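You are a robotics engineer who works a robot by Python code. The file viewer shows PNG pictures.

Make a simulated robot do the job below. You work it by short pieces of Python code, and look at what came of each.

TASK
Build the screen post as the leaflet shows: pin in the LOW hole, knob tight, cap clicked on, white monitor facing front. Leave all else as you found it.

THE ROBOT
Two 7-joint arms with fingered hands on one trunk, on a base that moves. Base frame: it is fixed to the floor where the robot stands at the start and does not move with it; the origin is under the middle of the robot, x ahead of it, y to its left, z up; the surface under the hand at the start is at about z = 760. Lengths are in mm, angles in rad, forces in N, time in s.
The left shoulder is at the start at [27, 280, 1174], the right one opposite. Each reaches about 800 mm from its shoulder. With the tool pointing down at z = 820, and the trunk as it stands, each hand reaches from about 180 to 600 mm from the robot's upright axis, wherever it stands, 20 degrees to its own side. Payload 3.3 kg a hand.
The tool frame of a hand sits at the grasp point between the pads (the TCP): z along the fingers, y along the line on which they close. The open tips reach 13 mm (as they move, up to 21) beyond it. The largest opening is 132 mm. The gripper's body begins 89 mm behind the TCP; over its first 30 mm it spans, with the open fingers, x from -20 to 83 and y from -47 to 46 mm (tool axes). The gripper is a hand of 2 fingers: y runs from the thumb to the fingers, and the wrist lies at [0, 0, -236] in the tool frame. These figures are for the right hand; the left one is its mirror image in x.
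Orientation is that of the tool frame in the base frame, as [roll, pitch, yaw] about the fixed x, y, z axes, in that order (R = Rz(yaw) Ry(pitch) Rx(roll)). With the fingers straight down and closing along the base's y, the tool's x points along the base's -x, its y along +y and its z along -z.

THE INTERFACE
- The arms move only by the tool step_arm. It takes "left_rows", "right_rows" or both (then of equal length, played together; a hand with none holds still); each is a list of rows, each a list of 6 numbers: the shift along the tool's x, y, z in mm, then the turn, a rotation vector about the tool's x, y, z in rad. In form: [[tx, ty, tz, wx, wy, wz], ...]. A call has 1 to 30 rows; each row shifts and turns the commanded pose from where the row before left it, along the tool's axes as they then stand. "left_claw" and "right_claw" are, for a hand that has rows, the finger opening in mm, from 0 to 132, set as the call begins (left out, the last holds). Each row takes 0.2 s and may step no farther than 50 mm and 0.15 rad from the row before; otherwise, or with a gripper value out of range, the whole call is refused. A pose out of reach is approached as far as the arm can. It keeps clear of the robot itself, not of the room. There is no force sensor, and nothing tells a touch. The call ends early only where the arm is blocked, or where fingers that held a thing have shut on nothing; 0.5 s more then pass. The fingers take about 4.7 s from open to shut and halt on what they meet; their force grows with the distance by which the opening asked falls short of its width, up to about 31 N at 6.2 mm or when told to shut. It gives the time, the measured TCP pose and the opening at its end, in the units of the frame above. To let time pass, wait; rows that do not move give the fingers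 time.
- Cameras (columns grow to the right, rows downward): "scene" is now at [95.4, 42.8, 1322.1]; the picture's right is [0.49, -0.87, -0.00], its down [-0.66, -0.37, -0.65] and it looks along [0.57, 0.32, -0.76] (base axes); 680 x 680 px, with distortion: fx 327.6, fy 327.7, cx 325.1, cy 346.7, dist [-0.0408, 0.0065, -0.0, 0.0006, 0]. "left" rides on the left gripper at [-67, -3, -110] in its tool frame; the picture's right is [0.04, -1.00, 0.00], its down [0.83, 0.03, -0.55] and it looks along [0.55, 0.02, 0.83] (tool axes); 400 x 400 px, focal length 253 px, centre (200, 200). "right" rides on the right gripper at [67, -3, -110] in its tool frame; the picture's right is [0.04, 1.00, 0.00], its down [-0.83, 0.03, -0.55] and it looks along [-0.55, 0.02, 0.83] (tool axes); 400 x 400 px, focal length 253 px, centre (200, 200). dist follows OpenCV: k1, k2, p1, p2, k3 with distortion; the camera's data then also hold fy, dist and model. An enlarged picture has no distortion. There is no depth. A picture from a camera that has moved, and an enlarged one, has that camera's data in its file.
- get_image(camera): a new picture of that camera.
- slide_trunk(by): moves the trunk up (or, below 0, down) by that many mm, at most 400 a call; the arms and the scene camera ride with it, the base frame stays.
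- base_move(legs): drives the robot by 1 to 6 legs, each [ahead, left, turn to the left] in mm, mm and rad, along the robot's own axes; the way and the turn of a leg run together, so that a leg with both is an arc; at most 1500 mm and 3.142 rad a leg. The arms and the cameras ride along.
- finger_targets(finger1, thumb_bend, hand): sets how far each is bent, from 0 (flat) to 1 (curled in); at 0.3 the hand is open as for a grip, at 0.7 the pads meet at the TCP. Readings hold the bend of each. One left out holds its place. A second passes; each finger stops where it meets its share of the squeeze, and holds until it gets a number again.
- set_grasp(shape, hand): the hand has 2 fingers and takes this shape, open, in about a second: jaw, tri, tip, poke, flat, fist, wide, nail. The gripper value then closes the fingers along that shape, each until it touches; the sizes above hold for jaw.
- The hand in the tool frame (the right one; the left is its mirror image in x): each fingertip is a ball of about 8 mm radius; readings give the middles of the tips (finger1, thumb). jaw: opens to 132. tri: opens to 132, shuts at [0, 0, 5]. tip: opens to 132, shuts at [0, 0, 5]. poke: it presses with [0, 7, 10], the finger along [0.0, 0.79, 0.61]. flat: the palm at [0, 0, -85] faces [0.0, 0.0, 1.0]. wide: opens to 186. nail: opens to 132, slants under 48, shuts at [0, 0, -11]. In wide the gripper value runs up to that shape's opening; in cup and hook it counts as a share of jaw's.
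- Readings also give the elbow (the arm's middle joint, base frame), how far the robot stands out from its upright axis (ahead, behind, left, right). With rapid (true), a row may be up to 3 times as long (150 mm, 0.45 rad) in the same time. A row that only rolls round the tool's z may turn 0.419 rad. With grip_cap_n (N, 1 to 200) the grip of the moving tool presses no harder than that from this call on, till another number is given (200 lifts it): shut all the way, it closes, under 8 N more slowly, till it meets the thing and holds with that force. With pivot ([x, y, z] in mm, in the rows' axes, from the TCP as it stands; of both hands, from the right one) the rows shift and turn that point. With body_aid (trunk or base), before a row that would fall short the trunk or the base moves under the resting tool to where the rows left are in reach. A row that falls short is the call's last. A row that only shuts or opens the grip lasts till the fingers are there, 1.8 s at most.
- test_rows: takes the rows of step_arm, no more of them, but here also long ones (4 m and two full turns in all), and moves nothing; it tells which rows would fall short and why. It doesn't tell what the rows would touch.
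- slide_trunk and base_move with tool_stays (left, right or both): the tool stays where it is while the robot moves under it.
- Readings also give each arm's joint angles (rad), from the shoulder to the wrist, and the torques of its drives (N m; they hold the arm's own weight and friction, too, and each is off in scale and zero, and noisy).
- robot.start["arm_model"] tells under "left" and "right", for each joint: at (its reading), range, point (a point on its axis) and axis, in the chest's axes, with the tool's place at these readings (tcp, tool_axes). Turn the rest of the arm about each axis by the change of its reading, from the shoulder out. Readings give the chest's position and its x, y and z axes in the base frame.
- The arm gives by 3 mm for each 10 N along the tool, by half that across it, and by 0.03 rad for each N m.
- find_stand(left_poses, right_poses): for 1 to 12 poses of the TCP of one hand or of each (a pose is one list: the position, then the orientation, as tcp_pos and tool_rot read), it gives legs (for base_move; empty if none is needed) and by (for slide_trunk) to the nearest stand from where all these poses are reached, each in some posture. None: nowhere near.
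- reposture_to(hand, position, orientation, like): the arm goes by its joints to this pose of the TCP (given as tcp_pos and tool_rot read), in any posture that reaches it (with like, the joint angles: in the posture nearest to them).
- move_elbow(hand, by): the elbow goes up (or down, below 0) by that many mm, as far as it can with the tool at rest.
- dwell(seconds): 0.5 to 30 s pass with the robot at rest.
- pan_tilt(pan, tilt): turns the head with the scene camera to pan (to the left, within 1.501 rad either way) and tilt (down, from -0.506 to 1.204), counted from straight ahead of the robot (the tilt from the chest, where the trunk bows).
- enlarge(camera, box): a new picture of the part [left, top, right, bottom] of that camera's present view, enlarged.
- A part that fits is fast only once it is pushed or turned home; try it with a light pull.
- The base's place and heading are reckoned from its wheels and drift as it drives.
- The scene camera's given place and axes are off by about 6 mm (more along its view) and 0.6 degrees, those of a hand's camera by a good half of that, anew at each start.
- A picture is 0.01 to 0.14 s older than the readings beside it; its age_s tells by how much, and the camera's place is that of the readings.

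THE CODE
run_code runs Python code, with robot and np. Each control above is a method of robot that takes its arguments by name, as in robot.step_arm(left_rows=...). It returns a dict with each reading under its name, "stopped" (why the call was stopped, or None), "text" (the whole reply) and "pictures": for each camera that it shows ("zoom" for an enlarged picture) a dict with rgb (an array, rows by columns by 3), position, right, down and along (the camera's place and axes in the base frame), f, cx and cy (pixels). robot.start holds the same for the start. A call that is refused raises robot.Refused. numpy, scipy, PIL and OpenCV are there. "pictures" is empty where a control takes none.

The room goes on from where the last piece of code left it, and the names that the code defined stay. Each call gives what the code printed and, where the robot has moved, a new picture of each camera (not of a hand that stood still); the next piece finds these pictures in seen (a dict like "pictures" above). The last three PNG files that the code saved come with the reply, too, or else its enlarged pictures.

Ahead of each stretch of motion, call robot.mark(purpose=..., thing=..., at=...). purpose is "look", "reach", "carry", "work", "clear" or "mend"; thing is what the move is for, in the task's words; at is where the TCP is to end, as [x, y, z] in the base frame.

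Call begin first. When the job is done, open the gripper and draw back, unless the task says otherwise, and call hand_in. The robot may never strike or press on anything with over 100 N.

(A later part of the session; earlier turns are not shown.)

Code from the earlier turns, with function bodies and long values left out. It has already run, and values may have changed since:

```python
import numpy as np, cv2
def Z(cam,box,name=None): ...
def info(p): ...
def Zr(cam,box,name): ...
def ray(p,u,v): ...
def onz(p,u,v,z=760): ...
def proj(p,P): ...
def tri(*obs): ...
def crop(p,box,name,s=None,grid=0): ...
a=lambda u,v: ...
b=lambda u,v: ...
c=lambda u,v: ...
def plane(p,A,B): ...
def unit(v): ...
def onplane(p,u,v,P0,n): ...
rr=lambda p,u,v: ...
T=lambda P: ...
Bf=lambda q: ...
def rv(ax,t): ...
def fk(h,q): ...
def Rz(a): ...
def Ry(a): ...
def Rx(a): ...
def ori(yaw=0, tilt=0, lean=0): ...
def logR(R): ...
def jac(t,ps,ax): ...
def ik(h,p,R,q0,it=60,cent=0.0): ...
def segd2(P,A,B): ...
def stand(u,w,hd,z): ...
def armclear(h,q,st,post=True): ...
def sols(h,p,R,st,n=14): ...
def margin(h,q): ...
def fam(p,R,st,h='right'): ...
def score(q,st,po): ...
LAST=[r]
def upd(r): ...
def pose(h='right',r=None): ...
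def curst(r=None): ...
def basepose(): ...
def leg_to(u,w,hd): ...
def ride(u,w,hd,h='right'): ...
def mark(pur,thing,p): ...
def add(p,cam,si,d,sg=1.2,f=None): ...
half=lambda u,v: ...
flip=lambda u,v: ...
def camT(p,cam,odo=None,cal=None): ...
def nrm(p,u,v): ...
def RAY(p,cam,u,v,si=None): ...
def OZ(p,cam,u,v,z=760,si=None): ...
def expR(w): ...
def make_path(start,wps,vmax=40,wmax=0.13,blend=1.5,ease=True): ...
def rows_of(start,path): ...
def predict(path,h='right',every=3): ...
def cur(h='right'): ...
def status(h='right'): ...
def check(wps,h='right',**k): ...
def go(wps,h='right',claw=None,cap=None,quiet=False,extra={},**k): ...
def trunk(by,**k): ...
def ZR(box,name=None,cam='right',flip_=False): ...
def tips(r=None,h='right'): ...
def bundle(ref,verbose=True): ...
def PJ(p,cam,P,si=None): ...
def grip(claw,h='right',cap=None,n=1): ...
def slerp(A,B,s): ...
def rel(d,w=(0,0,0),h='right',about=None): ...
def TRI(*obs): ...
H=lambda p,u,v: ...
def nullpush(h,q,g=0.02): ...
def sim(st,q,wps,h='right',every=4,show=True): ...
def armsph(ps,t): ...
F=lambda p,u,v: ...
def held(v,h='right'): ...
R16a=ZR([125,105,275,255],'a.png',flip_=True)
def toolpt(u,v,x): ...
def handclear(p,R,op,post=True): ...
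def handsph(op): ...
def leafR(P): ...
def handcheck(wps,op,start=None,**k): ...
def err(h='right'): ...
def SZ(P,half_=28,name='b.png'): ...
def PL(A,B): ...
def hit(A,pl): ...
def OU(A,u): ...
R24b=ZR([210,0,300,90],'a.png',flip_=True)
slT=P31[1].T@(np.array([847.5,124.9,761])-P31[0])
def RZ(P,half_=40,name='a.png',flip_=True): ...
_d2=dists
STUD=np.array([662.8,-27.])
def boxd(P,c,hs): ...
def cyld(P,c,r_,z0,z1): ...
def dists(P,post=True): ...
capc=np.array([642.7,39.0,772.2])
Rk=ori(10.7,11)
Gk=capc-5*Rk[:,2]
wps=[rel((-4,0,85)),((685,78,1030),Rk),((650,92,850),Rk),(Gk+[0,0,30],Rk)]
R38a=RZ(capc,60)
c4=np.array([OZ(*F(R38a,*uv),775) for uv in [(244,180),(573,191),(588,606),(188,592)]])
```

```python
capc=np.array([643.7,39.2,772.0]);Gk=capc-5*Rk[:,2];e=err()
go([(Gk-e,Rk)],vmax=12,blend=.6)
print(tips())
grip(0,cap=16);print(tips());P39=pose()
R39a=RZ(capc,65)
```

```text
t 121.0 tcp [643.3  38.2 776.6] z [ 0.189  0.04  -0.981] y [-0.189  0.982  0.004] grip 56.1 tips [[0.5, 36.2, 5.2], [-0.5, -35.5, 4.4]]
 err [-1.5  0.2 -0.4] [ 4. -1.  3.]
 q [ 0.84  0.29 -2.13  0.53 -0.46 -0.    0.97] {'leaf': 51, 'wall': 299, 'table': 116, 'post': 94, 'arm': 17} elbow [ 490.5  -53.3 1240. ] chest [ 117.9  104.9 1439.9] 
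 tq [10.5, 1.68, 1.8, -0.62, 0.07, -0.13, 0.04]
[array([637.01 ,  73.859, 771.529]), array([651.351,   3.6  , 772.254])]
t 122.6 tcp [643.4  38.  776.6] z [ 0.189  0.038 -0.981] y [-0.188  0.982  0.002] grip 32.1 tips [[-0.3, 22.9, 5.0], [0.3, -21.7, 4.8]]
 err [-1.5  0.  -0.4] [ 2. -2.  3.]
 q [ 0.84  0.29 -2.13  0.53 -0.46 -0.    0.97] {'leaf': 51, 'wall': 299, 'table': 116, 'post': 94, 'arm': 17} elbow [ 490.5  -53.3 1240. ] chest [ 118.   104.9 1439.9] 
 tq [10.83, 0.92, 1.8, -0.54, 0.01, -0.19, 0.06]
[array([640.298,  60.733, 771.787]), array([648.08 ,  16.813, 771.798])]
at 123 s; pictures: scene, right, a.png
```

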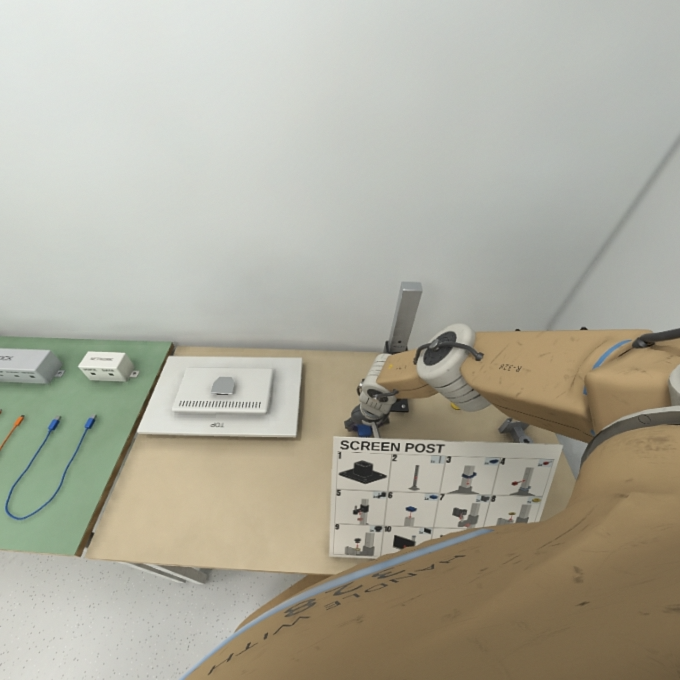

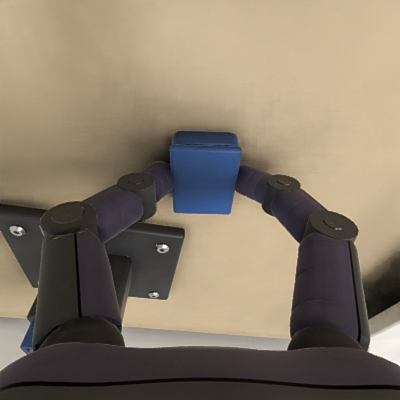

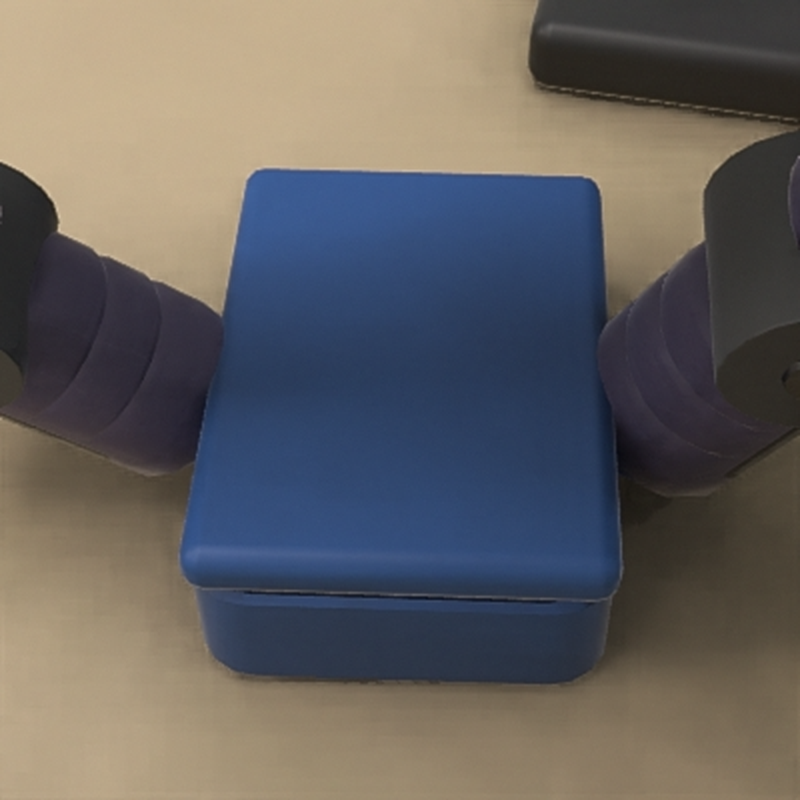

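```python
c4=np.array([OZ(*F(R39a,*uv),776) for uv in [(248,168),(601,178),(625,590),(177,577)]]);print(c4,c4.mean(0))
b1,b2=OZ(*F(R39a,207,672),761),OZ(*F(R39a,603,685),761);print(b1,b2)
cb=(b1+b2)/2+23*np.array([.982,.19,0]);print(cb);capT=P39[1].T@(cb-P39[0])
for yw in (91.3,-88.7):
    Rk1=ori(yw,11);tg=np.array([758.3,-24.7,1182])-Rk1@capT
    wps=[(Gk+[0,0,25],Rk),((650,92,850),Rk),((675,88,1040),slerp(Rk,Rk1,.3)),((745,45,1215),Rk1),(tg,Rk1)]
    print(yw);handcheck(wps,32);check(wps+[(tg-[0,0,35],Rk1)])
```

```text
[[665.7  60.1 776. ]
 [672.3  25.7 776. ]
 [625.7  16.6 776. ]
 [618.9  50.8 776. ]] [645.65  38.3  776.  ]
[619.5  50.1 761. ] [625.9  17.2 761. ]
[645.286  38.02  761.   ]
91.3
hand {'leaf': (16, 0), 'wall': (132, 19), 'table': (7, 0), 'post': (16, 19), 'arm': (19, 0)}
21 rows
3 True [647.  64. 823.] [ 1.    0.38 -2.09  0.85 -0.59 -0.15  1.03] {'leaf': 62, 'wall': 296, 'table': 162, 'post': 102, 'arm': 42} [ 528.  -59. 1278.]
6 True [660.  90. 927.] [ 1.29  0.53 -2.07  1.26 -0.79 -0.21  1.01] {'leaf': 106, 'wall': 282, 'table': 266, 'post': 102, 'arm': 88} [ 569.  -81. 1355.]
9 True [ 677.   86. 1037.] [ 1.59  0.69 -2.07  1.53 -0.95 -0.1   0.8 ] {'leaf': 181, 'wall': 261, 'table': 375, 'post': 79, 'arm': 162} [ 584. -119. 1431.]
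12 True [ 703.   71. 1110.] [ 1.8   0.78 -2.11  1.52 -1.02  0.12  0.36] {'leaf': 257, 'wall': 228, 'table': 449, 'post': 73, 'arm': 224} [ 581. -146. 1476.]
15 True [ 730.   54. 1178.] [ 1.98  0.76 -2.2   1.34 -1.1   0.4  -0.17] {'leaf': 333, 'wall': 185, 'table': 517, 'post': 114, 'arm': 291} [ 573. -148. 1514.]
18 True [ 753.   -0. 1198.] [ 2.06  0.79 -2.35  1.18 -1.13  0.58 -0.58] {'leaf': 366, 'wall': 153, 'table': 536, 'post': 128, 'arm': 312} [ 569. -161. 1525.]
21 True [ 758.  -27. 1163.] [ 1.99  0.85 -2.37  1.18 -1.06  0.54 -0.62] {'leaf': 343, 'wall': 148, 'table': 501, 'post': 94, 'arm': 280} [ 571. -176. 1506.]
every row is in reach
right fingertips at the last pose, as now bent (base frame): [[718.0, -154.0, 1157.0], [762.0, -161.0, 1158.0]]
-88.7
hand {'leaf': (16, 0), 'wall': (132, 21), 'table': (7, 0), 'post': (16, 21), 'arm': (18, 1)}
23 rows
3 True [647.  63. 821.] [ 1.    0.38 -2.08  0.84 -0.59 -0.15  1.03] {'leaf': 62, 'wall': 297, 'table': 160, 'post': 102, 'arm': 41} [ 527.  -59. 1276.]
6 True [660.  90. 923.] [ 1.23  0.48 -1.94  1.17 -0.92 -0.27  1.33] {'leaf': 102, 'wall': 284, 'table': 262, 'post': 110, 'arm': 94} [ 562.  -67. 1340.]
9 True [ 676.   87. 1032.] [ 1.43  0.55 -1.79  1.33 -1.29 -0.24  1.73] {'leaf': 174, 'wall': 266, 'table': 371, 'post': 100, 'arm': 171} [ 578.  -78. 1397.]
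12 True [ 697.   75. 1094.] [ 1.59  0.53 -1.83  1.24 -1.43 -0.08  2.04] {'leaf': 237, 'wall': 240, 'table': 433, 'post': 97, 'arm': 224} [ 580.  -68. 1438.]
15 True [ 718.   61. 1149.] [ 1.79  0.44 -2.08  1.07 -1.43  0.23  2.29] {'leaf': 298, 'wall': 210, 'table': 487, 'post': 115, 'arm': 274} [ 572.  -47. 1486.]
18 True [ 740.   44. 1199.] [ 1.9   0.29 -2.42  0.78 -1.43  0.62  2.42] {'leaf': 357, 'wall': 173, 'table': 538, 'post': 147, 'arm': 322} [ 556.  -14. 1511.]
21 True [ 757.  -16. 1182.] [ 1.89  0.44 -2.43  0.83 -1.39  0.57  2.44] {'leaf': 356, 'wall': 151, 'table': 521, 'post': 114, 'arm': 299} [ 570.  -55. 1504.]
23 True [ 759.  -23. 1163.] [ 1.85  0.47 -2.41  0.85 -1.36  0.53  2.46] {'leaf': 343, 'wall': 150, 'table': 501, 'post': 94, 'arm': 280} [ 574.  -63. 1495.]
every row is in reach
right fingertips at the last pose, as now bent (base frame): [[765.0, -159.0, 1157.0], [720.0, -152.0, 1158.0]]
at 123 s; pictures: scene
```

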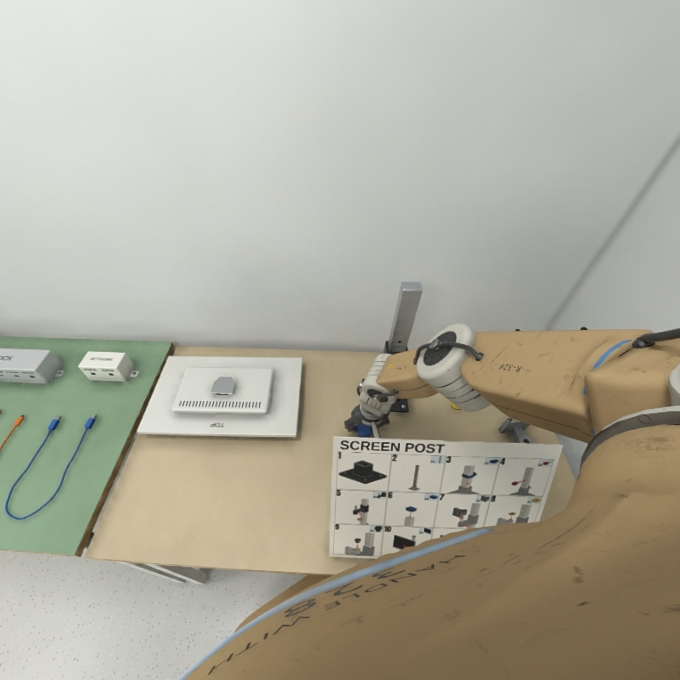

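```python
capT=P39[1].T@(np.array([644.6,38.2,761.3])-P39[0])
Rk1=ori(91.0,11);tg=np.array([758.3,-24.7,1182])-Rk1@capT
wps=[(Gk+[0,0,25],Rk),((650,92,850),Rk),((675,88,1040),slerp(Rk,Rk1,.3)),((745,50,1218),Rk1),(tg,Rk1)]
mark('carry','cap',tg-[0,0,22])
go(wps,vmax=36,blend=1.2)
print(held(capT))
R40a=RZ(held(capT),65);S40=SZ(held(capT),28)
```

```text
t 127.8 tcp [ 757.3  -27.8 1195.9] z [-0.005  0.19  -0.982] y [-1.    -0.021  0.002] grip 32.0 tips [[-0.3, 22.9, 5.0], [0.3, -21.7, 4.8]]
 err [-0.9 -1.9 -1.4] [-1.  2.  3.]
 q [ 2.06  0.86 -2.32  1.17 -1.19  0.55 -0.67] {'leaf': 367, 'wall': 151, 'table': 536, 'post': 129, 'arm': 313} elbow [ 563.1 -179.4 1520.7] chest [ 116.9  103.3 1440.9] 
 tq [11.9, -4.13, 5.03, -1.11, 0.06, -0.01, 0.12]
[ 757.343  -26.618 1180.596]
at 128 s; pictures: scene, right, a.png, b.png
```

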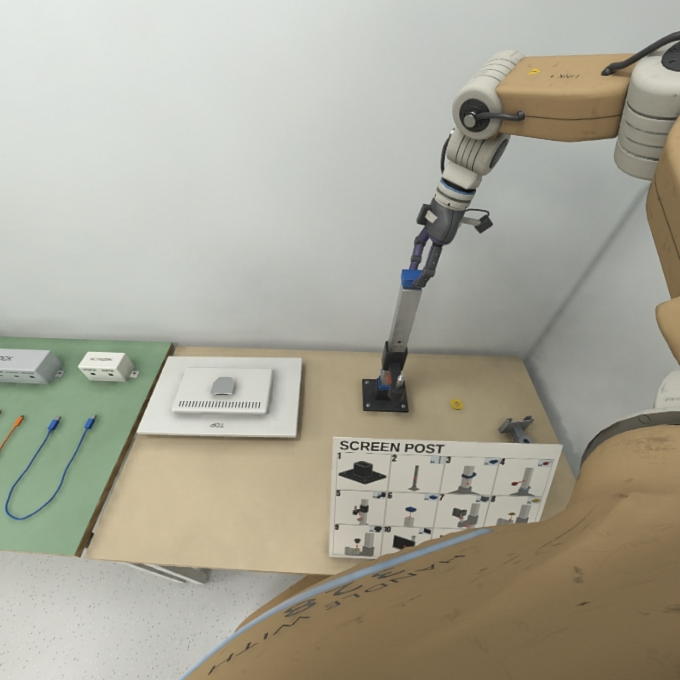

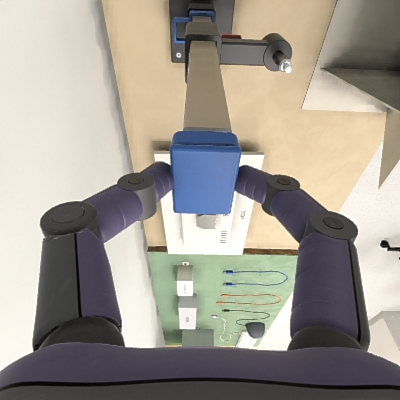

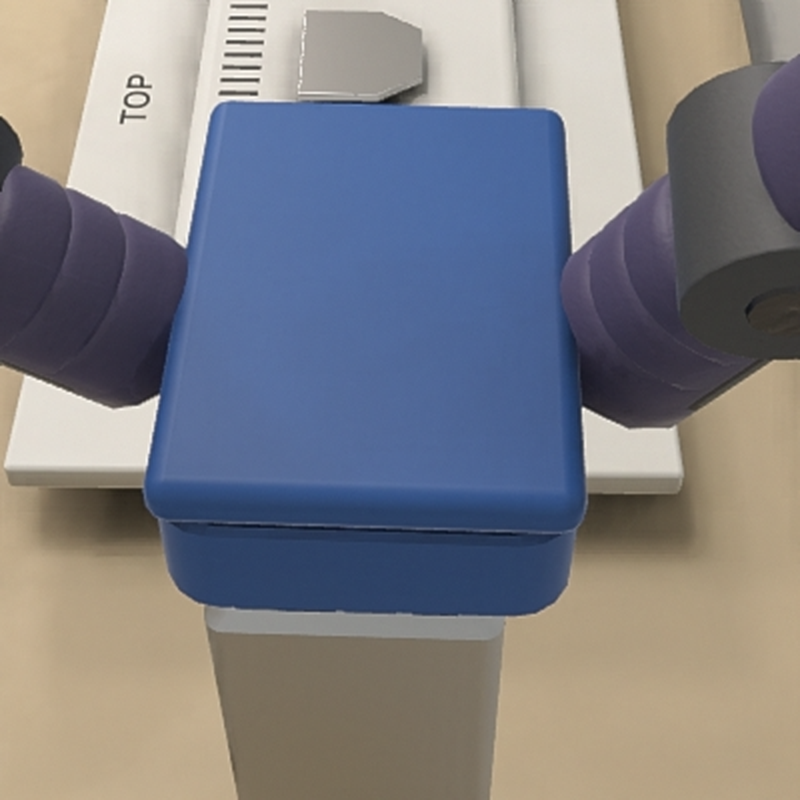

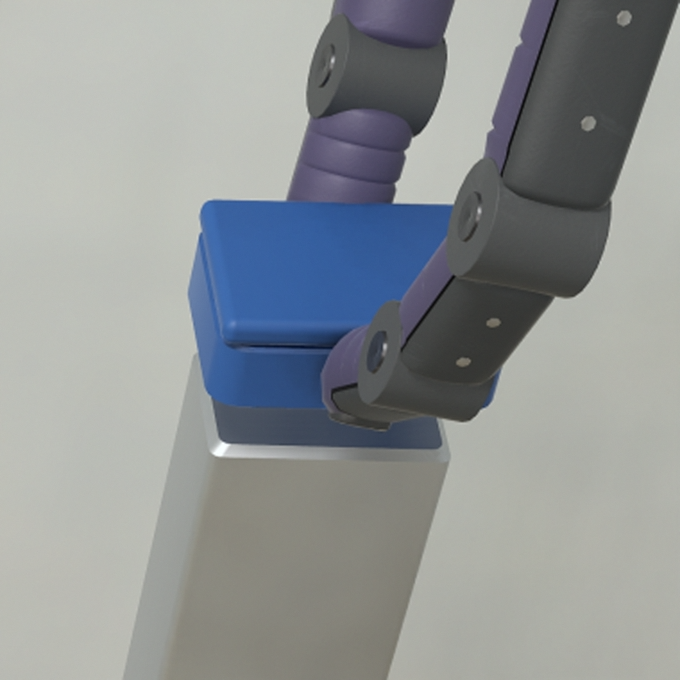

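```python
zb=held(capT)[2]
a_=np.array([OZ(*F(R40a,*uv),1167.7) for uv in [(205,631),(505,640)]]);b_=np.array([OZ(*F(R40a,*uv),zb) for uv in [(171,606),(569,618)]]);print(a_,b_,a_.mean(0),b_.mean(0))
a_=np.array([OZ(S40,'scene',*uv,1167.7) for uv in [(209,457),(452,462)]]);b_=np.array([OZ(S40,'scene',*uv,zb) for uv in [(209,406),(497,410)]]);print(a_,b_,a_.mean(0),b_.mean(0))
print('lid',[OZ(S40,'scene',*uv,zb+15) for uv in [(221,334),(199,203)]],TRI((S40,'scene',232,325),F(R40a,222,110)))
R40b=ZR([195,10,305,120],'a.png',flip_=True)
S40b=SZ([680,-27,950],30)
```

```text
[[ 740.4  -44.5 1167.7]
 [ 768.1  -43.8 1167.7]] [[ 739.4  -49.4 1180.6]
 [ 772.9  -48.5 1180.6]] [ 754.25  -44.15 1167.7 ] [ 756.15  -48.95 1180.6 ]
[[ 740.7   -5.  1167.7]
 [ 741.9  -45.2 1167.7]] [[ 737.5   -2.5 1180.6]
 [ 739.5  -49.3 1180.6]] [ 741.3  -25.1 1167.7] [ 738.5  -25.9 1180.6]
lid [array([ 736.7,   -1.7, 1195.6]), array([ 772.3,   -1.4, 1195.6])] (array([ 738.6,   -3.7, 1195.8]), 0.26)
at 128 s; pictures: a.png, b.png
```

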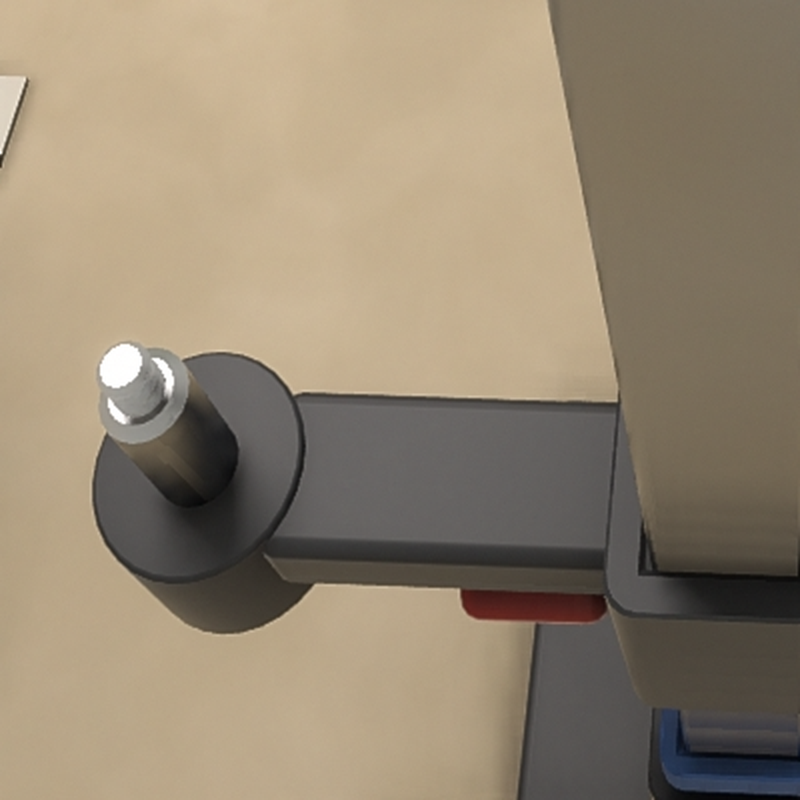

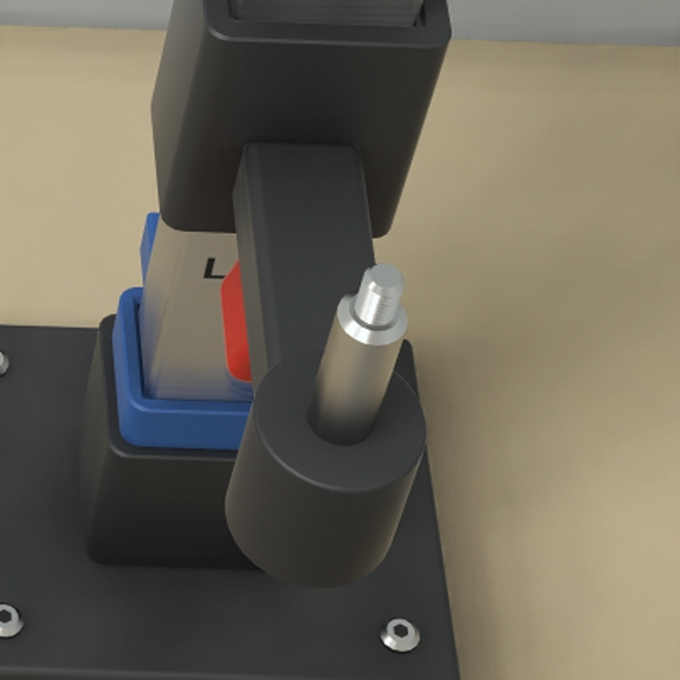

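```python
print('stud',TRI(F(R40b,121,366),(S40b,'scene',385,276)),'boss',TRI(F(R40b,199,466),(S40b,'scene',339,417)))
go([rel((-1.6,1.1,-4)),rel((-1.6,1.1,-16))],vmax=5,blend=.5)
print(held(capT))
mark('work','cap',cur()[0]-[0,0,9])
go([rel((0,0,-7))],vmax=3,ease=False)
print(held(capT))
R41a=RZ(held(capT),65);S41=SZ([757,-25,1175],28)
```

```text
stud (array([660.2, -26.9, 997.5]), 0.03) boss (array([661.4, -26.7, 946.8]), 0.31)
t 129.1 tcp [ 754.4  -25.5 1180.2] z [-0.005  0.19  -0.982] y [-1.    -0.021  0.002] grip 32.0 tips [[-0.3, 22.9, 5.0], [0.3, -21.7, 4.8]]
 err [-2.3 -0.7 -1.1] [-1.  2.  3.]
 q [ 1.99  0.88 -2.23  1.17 -1.21  0.49 -0.68] {'leaf': 355, 'wall': 153, 'table': 521, 'post': 114, 'arm': 298} elbow [ 568.7 -180.9 1507.7] chest [ 117.   103.1 1440.5] 
 tq [11.87, -4.14, 5.36, -0.51, 0.19, 0.04, 0.13]
[ 754.395  -24.295 1164.896]
t 130.2 tcp [ 755.4  -25.5 1175.9] z [-0.003  0.19  -0.982] y [-1.    -0.02  -0.001] grip 32.0 tips [[-0.3, 22.9, 5.0], [0.3, -21.7, 4.8]]
 err [-1.3 -0.7  1.6] [-1. -1.  3.]
 q [ 1.97  0.88 -2.22  1.17 -1.2   0.48 -0.68] {'leaf': 350, 'wall': 153, 'table': 515, 'post': 108, 'arm': 293} elbow [ 568.3 -181.2 1505.2] chest [ 116.8  103.1 1440.5] 
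 tq [10.91, -3.98, 4.98, -0.59, 0.2, 0.07, 0.07]
[ 755.448  -24.317 1160.596]
at 130 s; pictures: scene, right, a.png, b.png
```

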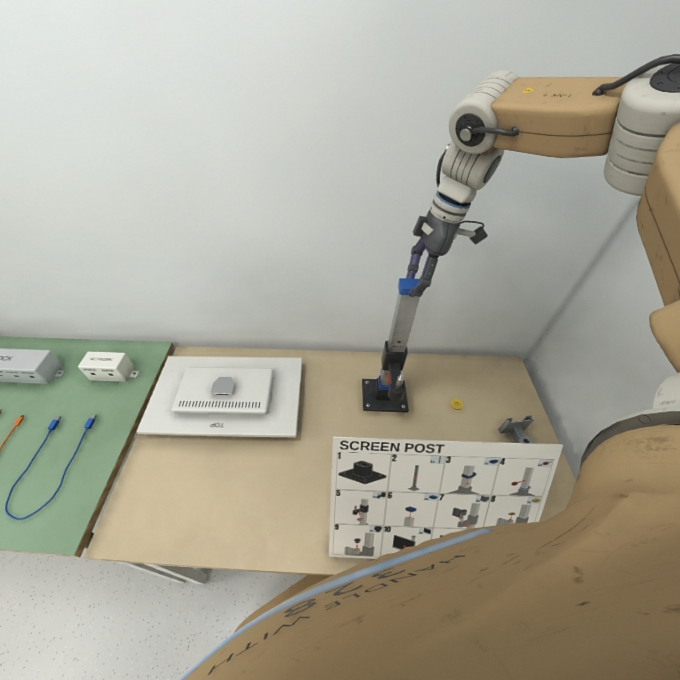

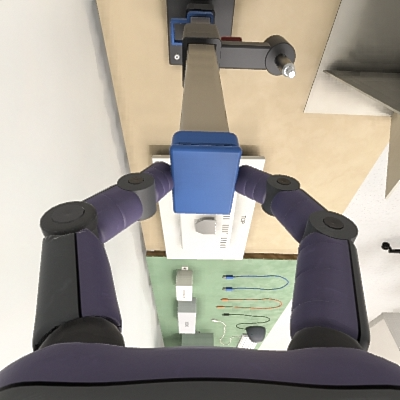

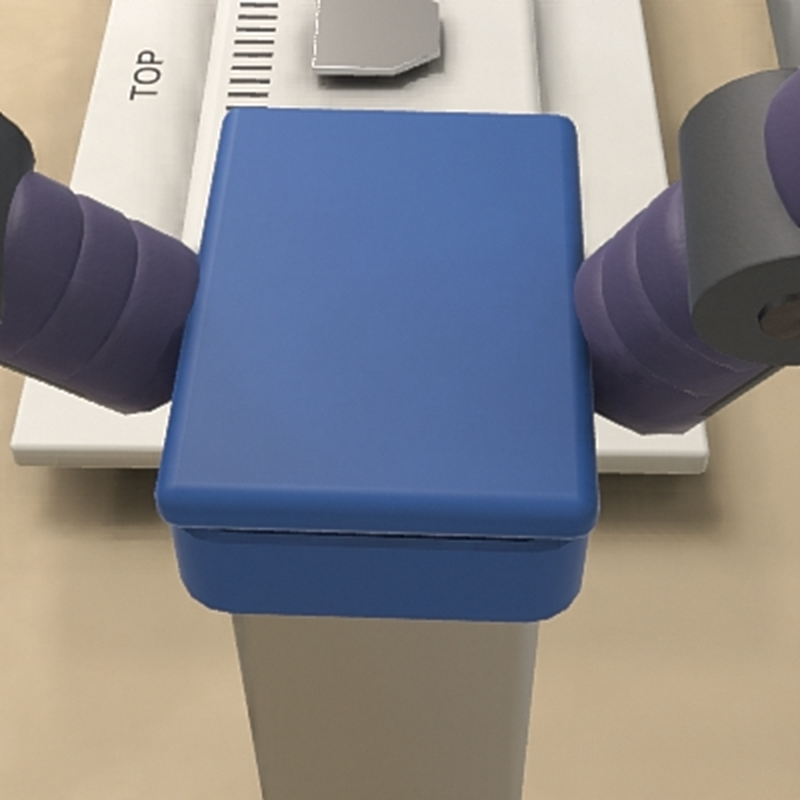

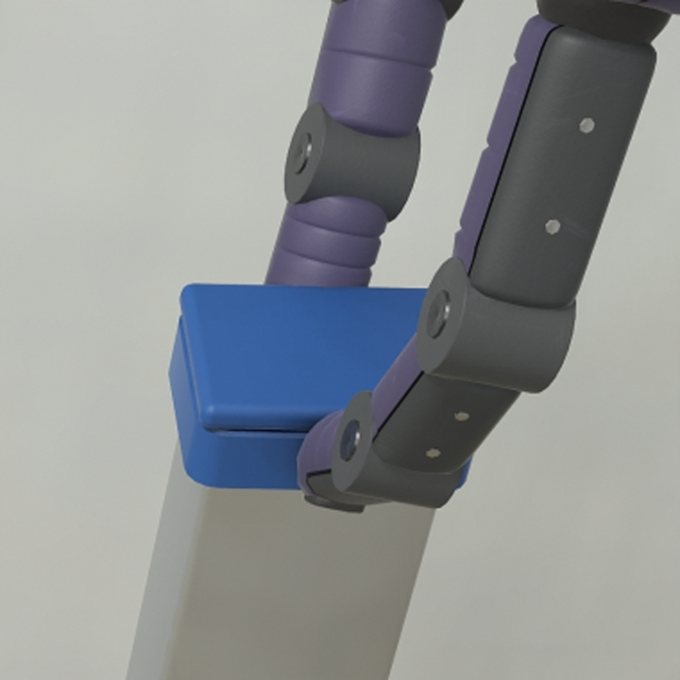

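```python
def force(tq0,h='right'):
    r=LAST[0];q=np.array(r[h+'_joint angles']);t,R,ps,ax=fk(h,q);J=np.cross(ax,(t-ps)/1000);d=np.array(r[h+'_joint torques'])-tq0
    w=1/np.array([.6,.6,.4,.4,.15,.15,.1]);return (-curst()[1]@np.linalg.lstsq(J*w[:,None],d*w,rcond=None)[0]).round(1)
tq0=np.array([11.88,-4.14,5.2,-.8,.12,0,.12])
go([rel((0,0,-6))],vmax=2,ease=False,claw=0,cap=200);print(held(capT),force(tq0))
S42=SZ([757,-25,1175],28)
```

```text
t 131.1 tcp [ 755.1  -24.2 1171.9] z [-0.001  0.192 -0.981] y [-1.    -0.021 -0.003] grip 32.0 tips [[-0.2, 23.5, 3.8], [0.1, -20.9, 2.9]]
 err [-1.6  0.7  3.6] [ 1. -3.  3.]
 q [ 1.96  0.88 -2.22  1.16 -1.19  0.48 -0.68] {'leaf': 350, 'wall': 152, 'table': 513, 'post': 105, 'arm': 291} elbow [ 568.3 -178.9 1500.5] chest [ 116.6  104.  1441. ] 
 tq [7.68, -3.26, 2.83, 0.71, -0.21, -0.04, 0.12]
[ 755.135  -22.925 1156.599] [ 0.7 -0.9 10.6]
at 131 s; pictures: scene, b.png
```

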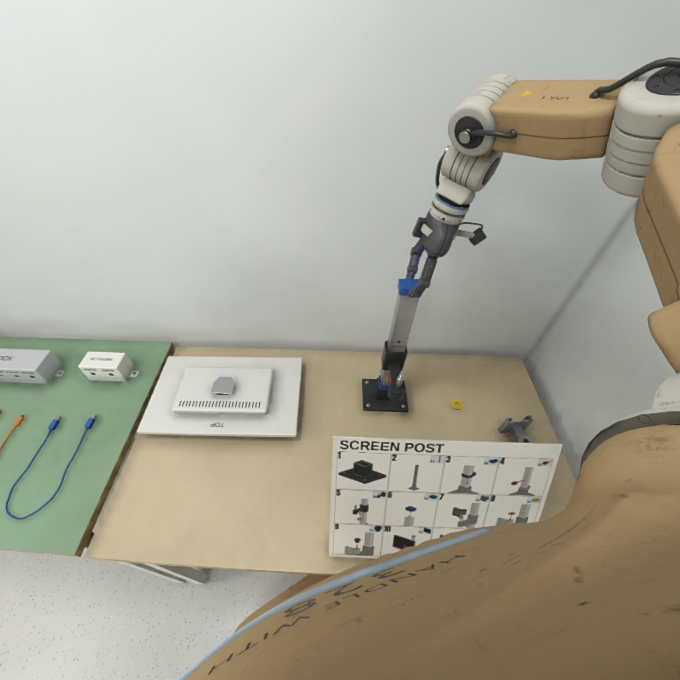

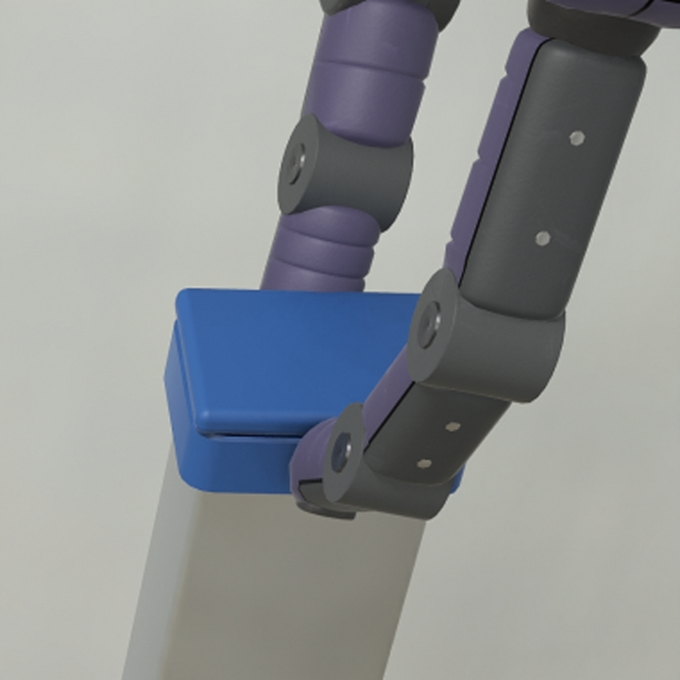

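```python
go([rel((0,-.5,-6.5))],vmax=2.2,ease=False);print(held(capT),force(tq0))
S43=SZ([757,-25,1175],28)
R43a=RZ(held(capT),65)
```

```text
t 132.1 tcp [ 756.1  -22.7 1171.5] z [ 0.     0.196 -0.981] y [-1.    -0.02  -0.005] grip 32.8 tips [[-0.2, 23.5, 3.8], [0.1, -20.9, 2.9]]
 err [-0.5  2.6  9.7] [ 5. -4.  3.]
 q [ 1.95  0.88 -2.22  1.15 -1.18  0.49 -0.68] {'leaf': 348, 'wall': 153, 'table': 512, 'post': 104, 'arm': 290} elbow [ 569.2 -178.5 1500.9] chest [ 114.2  105.1 1441.2] 
 tq [3.33, -2.55, 0.72, 0.91, -0.36, -0.14, -0.01]
[ 756.236  -21.455 1156.204] [ 0.2 -1.6 20.4]
at 132 s; pictures: scene, b.png, a.png
```

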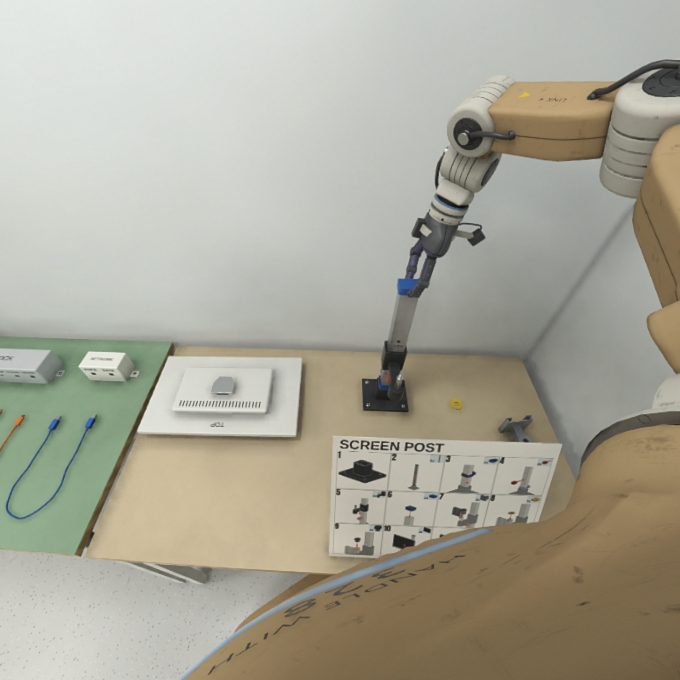

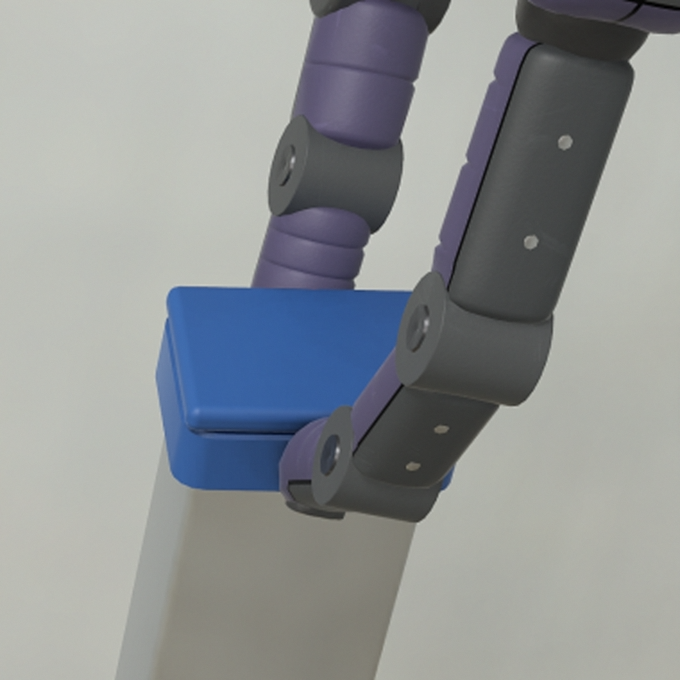

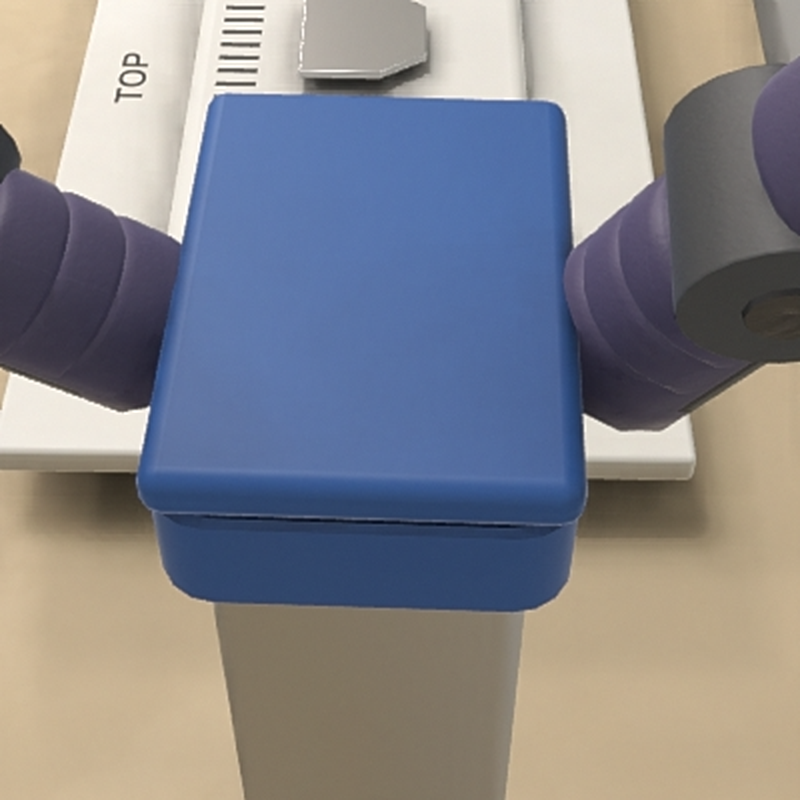

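```python
print(TRI((S43,'scene',196,413),F(R43a,222,102)),TRI((S41,'scene',211,410),F(R41a,235,116)),TRI((S40,'scene',232,325),F(R40a,222,110)))
for S_,g,b_,u_ in [(S40,(280,347),(280,407),738.7),(S41,(260,431),(260,489),738.2),(S42,(260,436),(260,492),738.2),(S43,(250,434),(250,490),738.8)]:
    print(OU((S_,'scene',*g),u_),OU((S_,'scene',*b_),u_))
print('post top edge',OU((S40,'scene',330,459.5),741.4),OU((S40,'scene',330,446),743.4))
print('post top hand',OU(F(R16a,370,327),745),OU(F(R16a,370,304),747),OU(F(R16a,162,322),745),OU(F(R16a,577,330),745),OU(F(R16a,183,298),747),OU(F(R16a,561,307),747))
```

```text
(array([ 737.4,   -0.1, 1173.2]), 0.02) (array([ 737.4,   -1.7, 1174.6]), 0.22) (array([ 738.6,   -3.7, 1195.8]), 0.26)
[ 738.7  -11.9 1192. ] [ 738.7  -14.2 1180.1]
[ 738.2  -10.8 1169.8] [ 738.2  -13.  1157.6]
[ 738.2  -11.2 1168.6] [ 738.2  -13.3 1156.8]
[ 738.8  -10.  1168.3] [ 738.8  -12.1 1156.4]
post top edge [ 741.4  -25.1 1167.6] [ 743.4  -25.  1168.9]
post top hand [ 745.   -25.4 1166.5] [ 747.   -25.3 1168. ] [ 745.    -4.8 1166.3] [ 745.   -45.7 1166.9] [ 747.    -6.6 1168. ] [ 747.   -44.2 1168.3]
at 132 s; pictures: none, as the robot has not moved
```

```python
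go([rel((0,.5,14))],vmax=3.5,ease=False);print(held(capT),force(tq0))
S44=SZ([757,-25,1175],28)
```

```text
t 133.4 tcp [ 755.6  -26.  1174.6] z [-0.006  0.187 -0.982] y [-1.    -0.018  0.003] grip 32.0 tips [[-0.2, 23.5, 3.8], [-0.2, -21.6, 4.1]]
 err [-1.1 -1.2 -1.2] [-4.  2.  0.]
 q [ 1.97  0.89 -2.22  1.17 -1.2   0.48 -0.68] {'leaf': 349, 'wall': 154, 'table': 513, 'post': 106, 'arm': 291} elbow [ 565.6 -179.4 1501.7] chest [ 117.   103.8 1439.8] 
 tq [13.76, -4.21, 6.04, -0.77, 0.02, 0.39, 0.15]
[ 755.589  -24.839 1159.293] [ 1.5  0.3 -4.9]
at 133 s; pictures: scene, b.png
```

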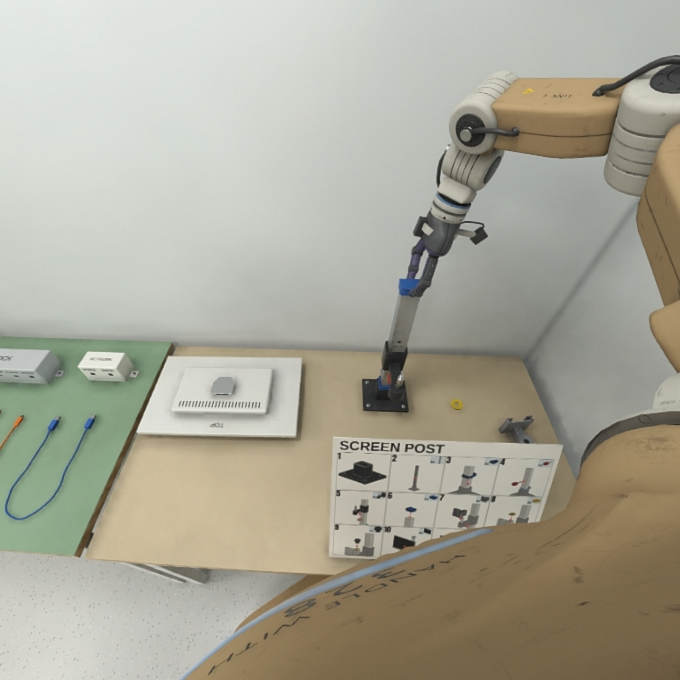

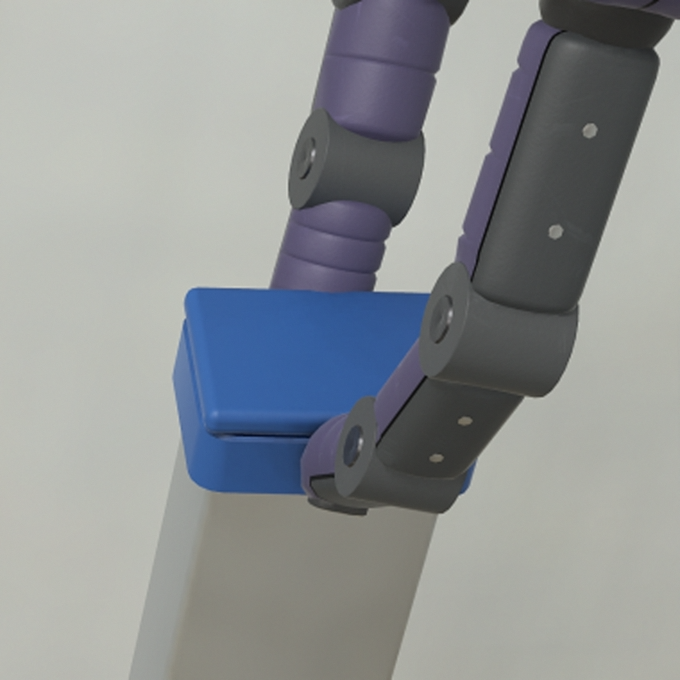

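```python
Sa=Z('scene',[365,270,455,360],'a.png')
go([rel((0,0,2.2))],ease=False);print(held(capT),force(tq0))
Sb=Z('scene',[365,270,455,360],'b.png')
def shift(A,B,box):
    l,t,r_,b_=box;a=cv2.cvtColor(A['rgb'],cv2.COLOR_RGB2GRAY).astype(np.float32);b=cv2.cvtColor(B['rgb'],cv2.COLOR_RGB2GRAY).astype(np.float32)
    m=cv2.matchTemplate(b[t-20:b_+20,l-20:r_+20],a[t:b_,l:r_],cv2.TM_CCOEFF_NORMED);y,x=np.unravel_index(m.argmax(),m.shape);return x-20,y-20,round(float(m.max()),2)
for nm,P in [('cap',(738,-6,1168)),('HIGH',(743,-25,1008))]:
    u,v=PJ(Sa,'scene',P).round().astype(int);print(nm,shift(Sa,Sb,(u-30,v-35,u+30,v+35)))
```

```text
t 134.1 tcp [ 756.   -24.5 1179.7] z [-0.006  0.192 -0.981] y [-1.    -0.021  0.003] grip 31.9 tips [[-0.2, 23.5, 3.8], [-0.2, -21.6, 4.1]]
 err [-0.6  0.3  1.7] [1. 3. 3.]
 q [ 1.98  0.88 -2.22  1.17 -1.21  0.48 -0.68] {'leaf': 353, 'wall': 153, 'table': 519, 'post': 111, 'arm': 296} elbow [ 565.4 -181.2 1505.5] chest [ 117.3  103.5 1440.1] 
 tq [11.47, -4.92, 4.66, -0.97, -0.07, 0.28, 0.07]
[ 756.03   -23.262 1164.399] [ 1.1 -0.1  0.4]
cap (np.int64(0), np.int64(-14), 0.99)
HIGH (np.int64(-1), np.int64(0), 0.97)
at 134 s; pictures: scene, right, a.png, b.png
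```

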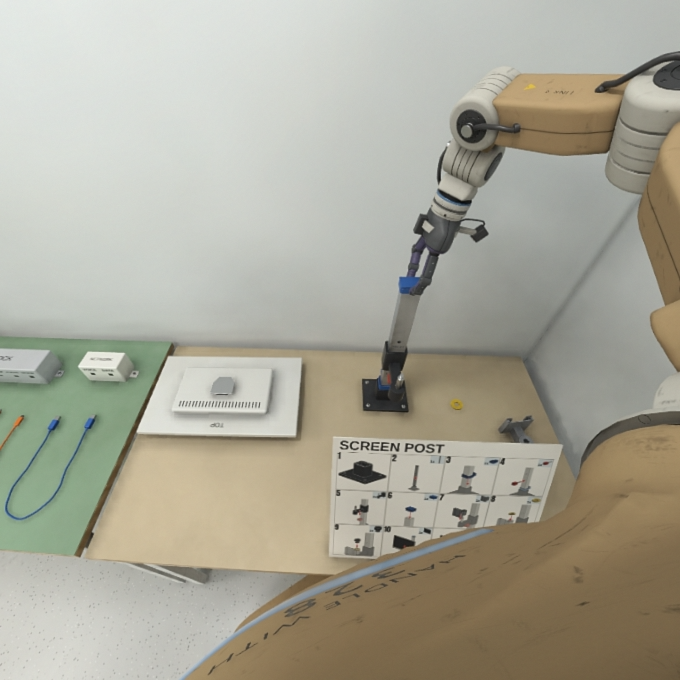

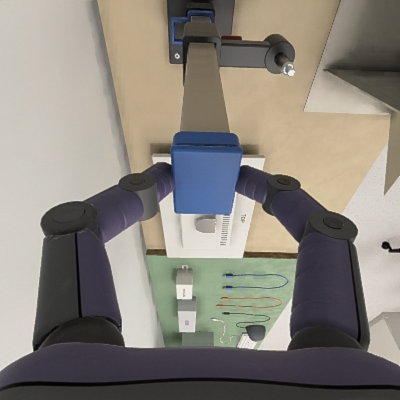

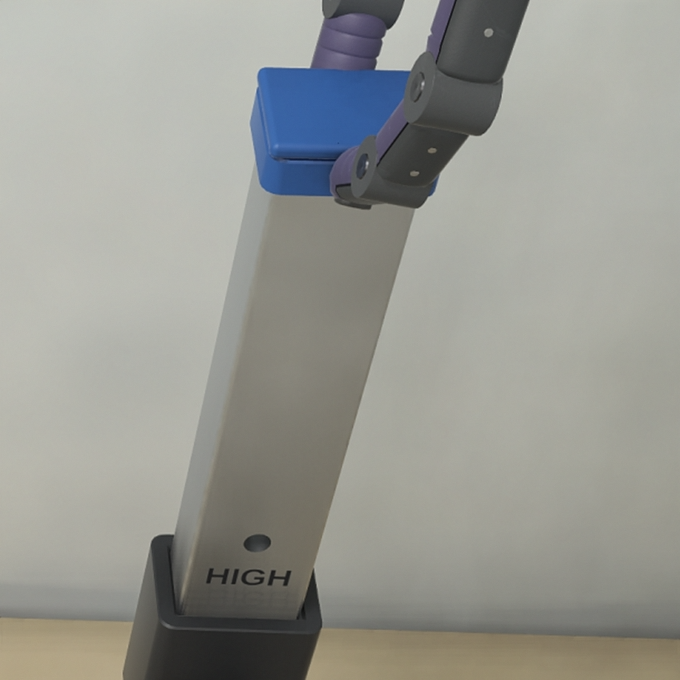

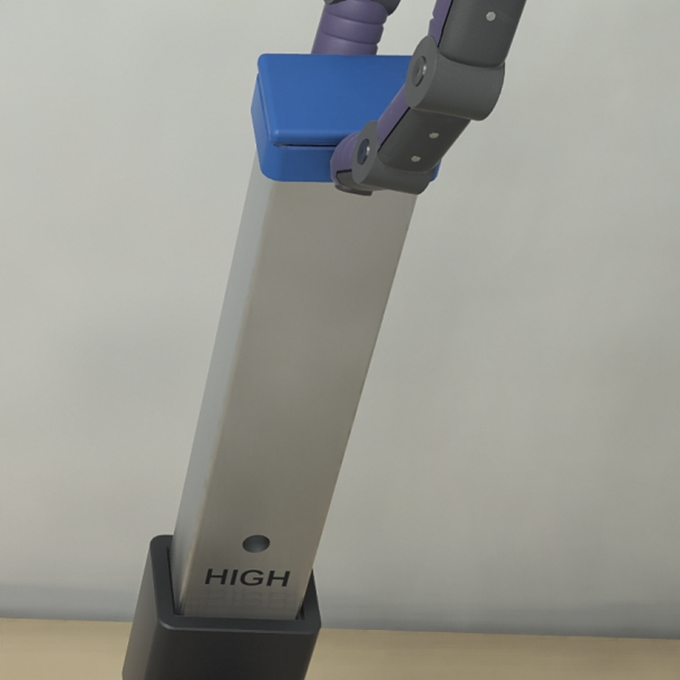

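```python
mark('mend','cap',cur()[0]+[0,0,13])
go([rel((-.6,-.5,13))],vmax=6,blend=.5);print(held(capT),force(tq0))
mark('work','cap',cur()[0]-[0,0,20])
go([rel((0,0,-14))],vmax=5,ease=False);print(held(capT),force(tq0))
if force(tq0)[2]<6:
    go([rel((0,0,-14))],vmax=2.5,ease=False);print(held(capT),force(tq0))
S45=SZ([757,-25,1175],28)
R45a=RZ(held(capT),65)
```

```text
t 135.2 tcp [ 754.5  -26.2 1190.7] z [-0.006  0.19  -0.982] y [-1.    -0.021  0.003] grip 31.9 tips [[-0.2, 23.5, 3.8], [-0.2, -21.6, 4.1]]
 err [-1.6 -0.9 -0.3] [-1.  3.  3.]
 q [ 2.01  0.88 -2.22  1.17 -1.24  0.49 -0.7 ] {'leaf': 361, 'wall': 154, 'table': 530, 'post': 123, 'arm': 307} elbow [ 565.2 -183.8 1513.2] chest [ 117.4  103.7 1440.1] 
 tq [11.88, -4.23, 5.0, -0.77, 0.02, 0.07, 0.1]
[ 754.501  -24.984 1175.396] [ 0.4  0.2 -0.1]
t 136.2 tcp [ 755.6  -26.4 1175. ] z [-0.007  0.19  -0.982] y [-1.    -0.021  0.004] grip 31.9 tips [[-0.2, 23.5, 3.8], [-0.2, -21.6, 4.1]]
 err [-0.5 -1.1 -2. ] [-1.  4.  4.]
 q [ 1.97  0.89 -2.21  1.17 -1.21  0.48 -0.69] {'leaf': 351, 'wall': 153, 'table': 516, 'post': 108, 'arm': 293} elbow [ 566.9 -184.  1503.2] chest [ 117.7  103.6 1440.1] 
 tq [12.48, -3.52, 5.0, -0.32, 0.06, 0.03, 0.08]
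[ 755.54   -25.205 1159.696] [ 0.4  0.3 -0.6]
t 137.7 tcp [ 756.1  -25.1 1170.8] z [ 0.002  0.195 -0.981] y [-1.    -0.02  -0.006] grip 32.1 tips [[-0.2, 23.5, 3.8], [0.6, -21.2, 3.0]]
 err [0.1 0.2 7.8] [ 4. -6.  3.]
 q [ 1.95  0.89 -2.21  1.16 -1.19  0.48 -0.69] {'leaf': 346, 'wall': 155, 'table': 511, 'post': 103, 'arm': 288} elbow [ 568.7 -180.9 1502.8] chest [ 113.7  103.9 1440.1] 
 tq [4.36, -3.86, 1.35, 1.02, -0.47, 0.11, 0.03]
[ 756.272  -23.805 1155.503] [ 1.4 -1.8 17.6]
at 138 s; pictures: scene, right, b.png, a.png
```

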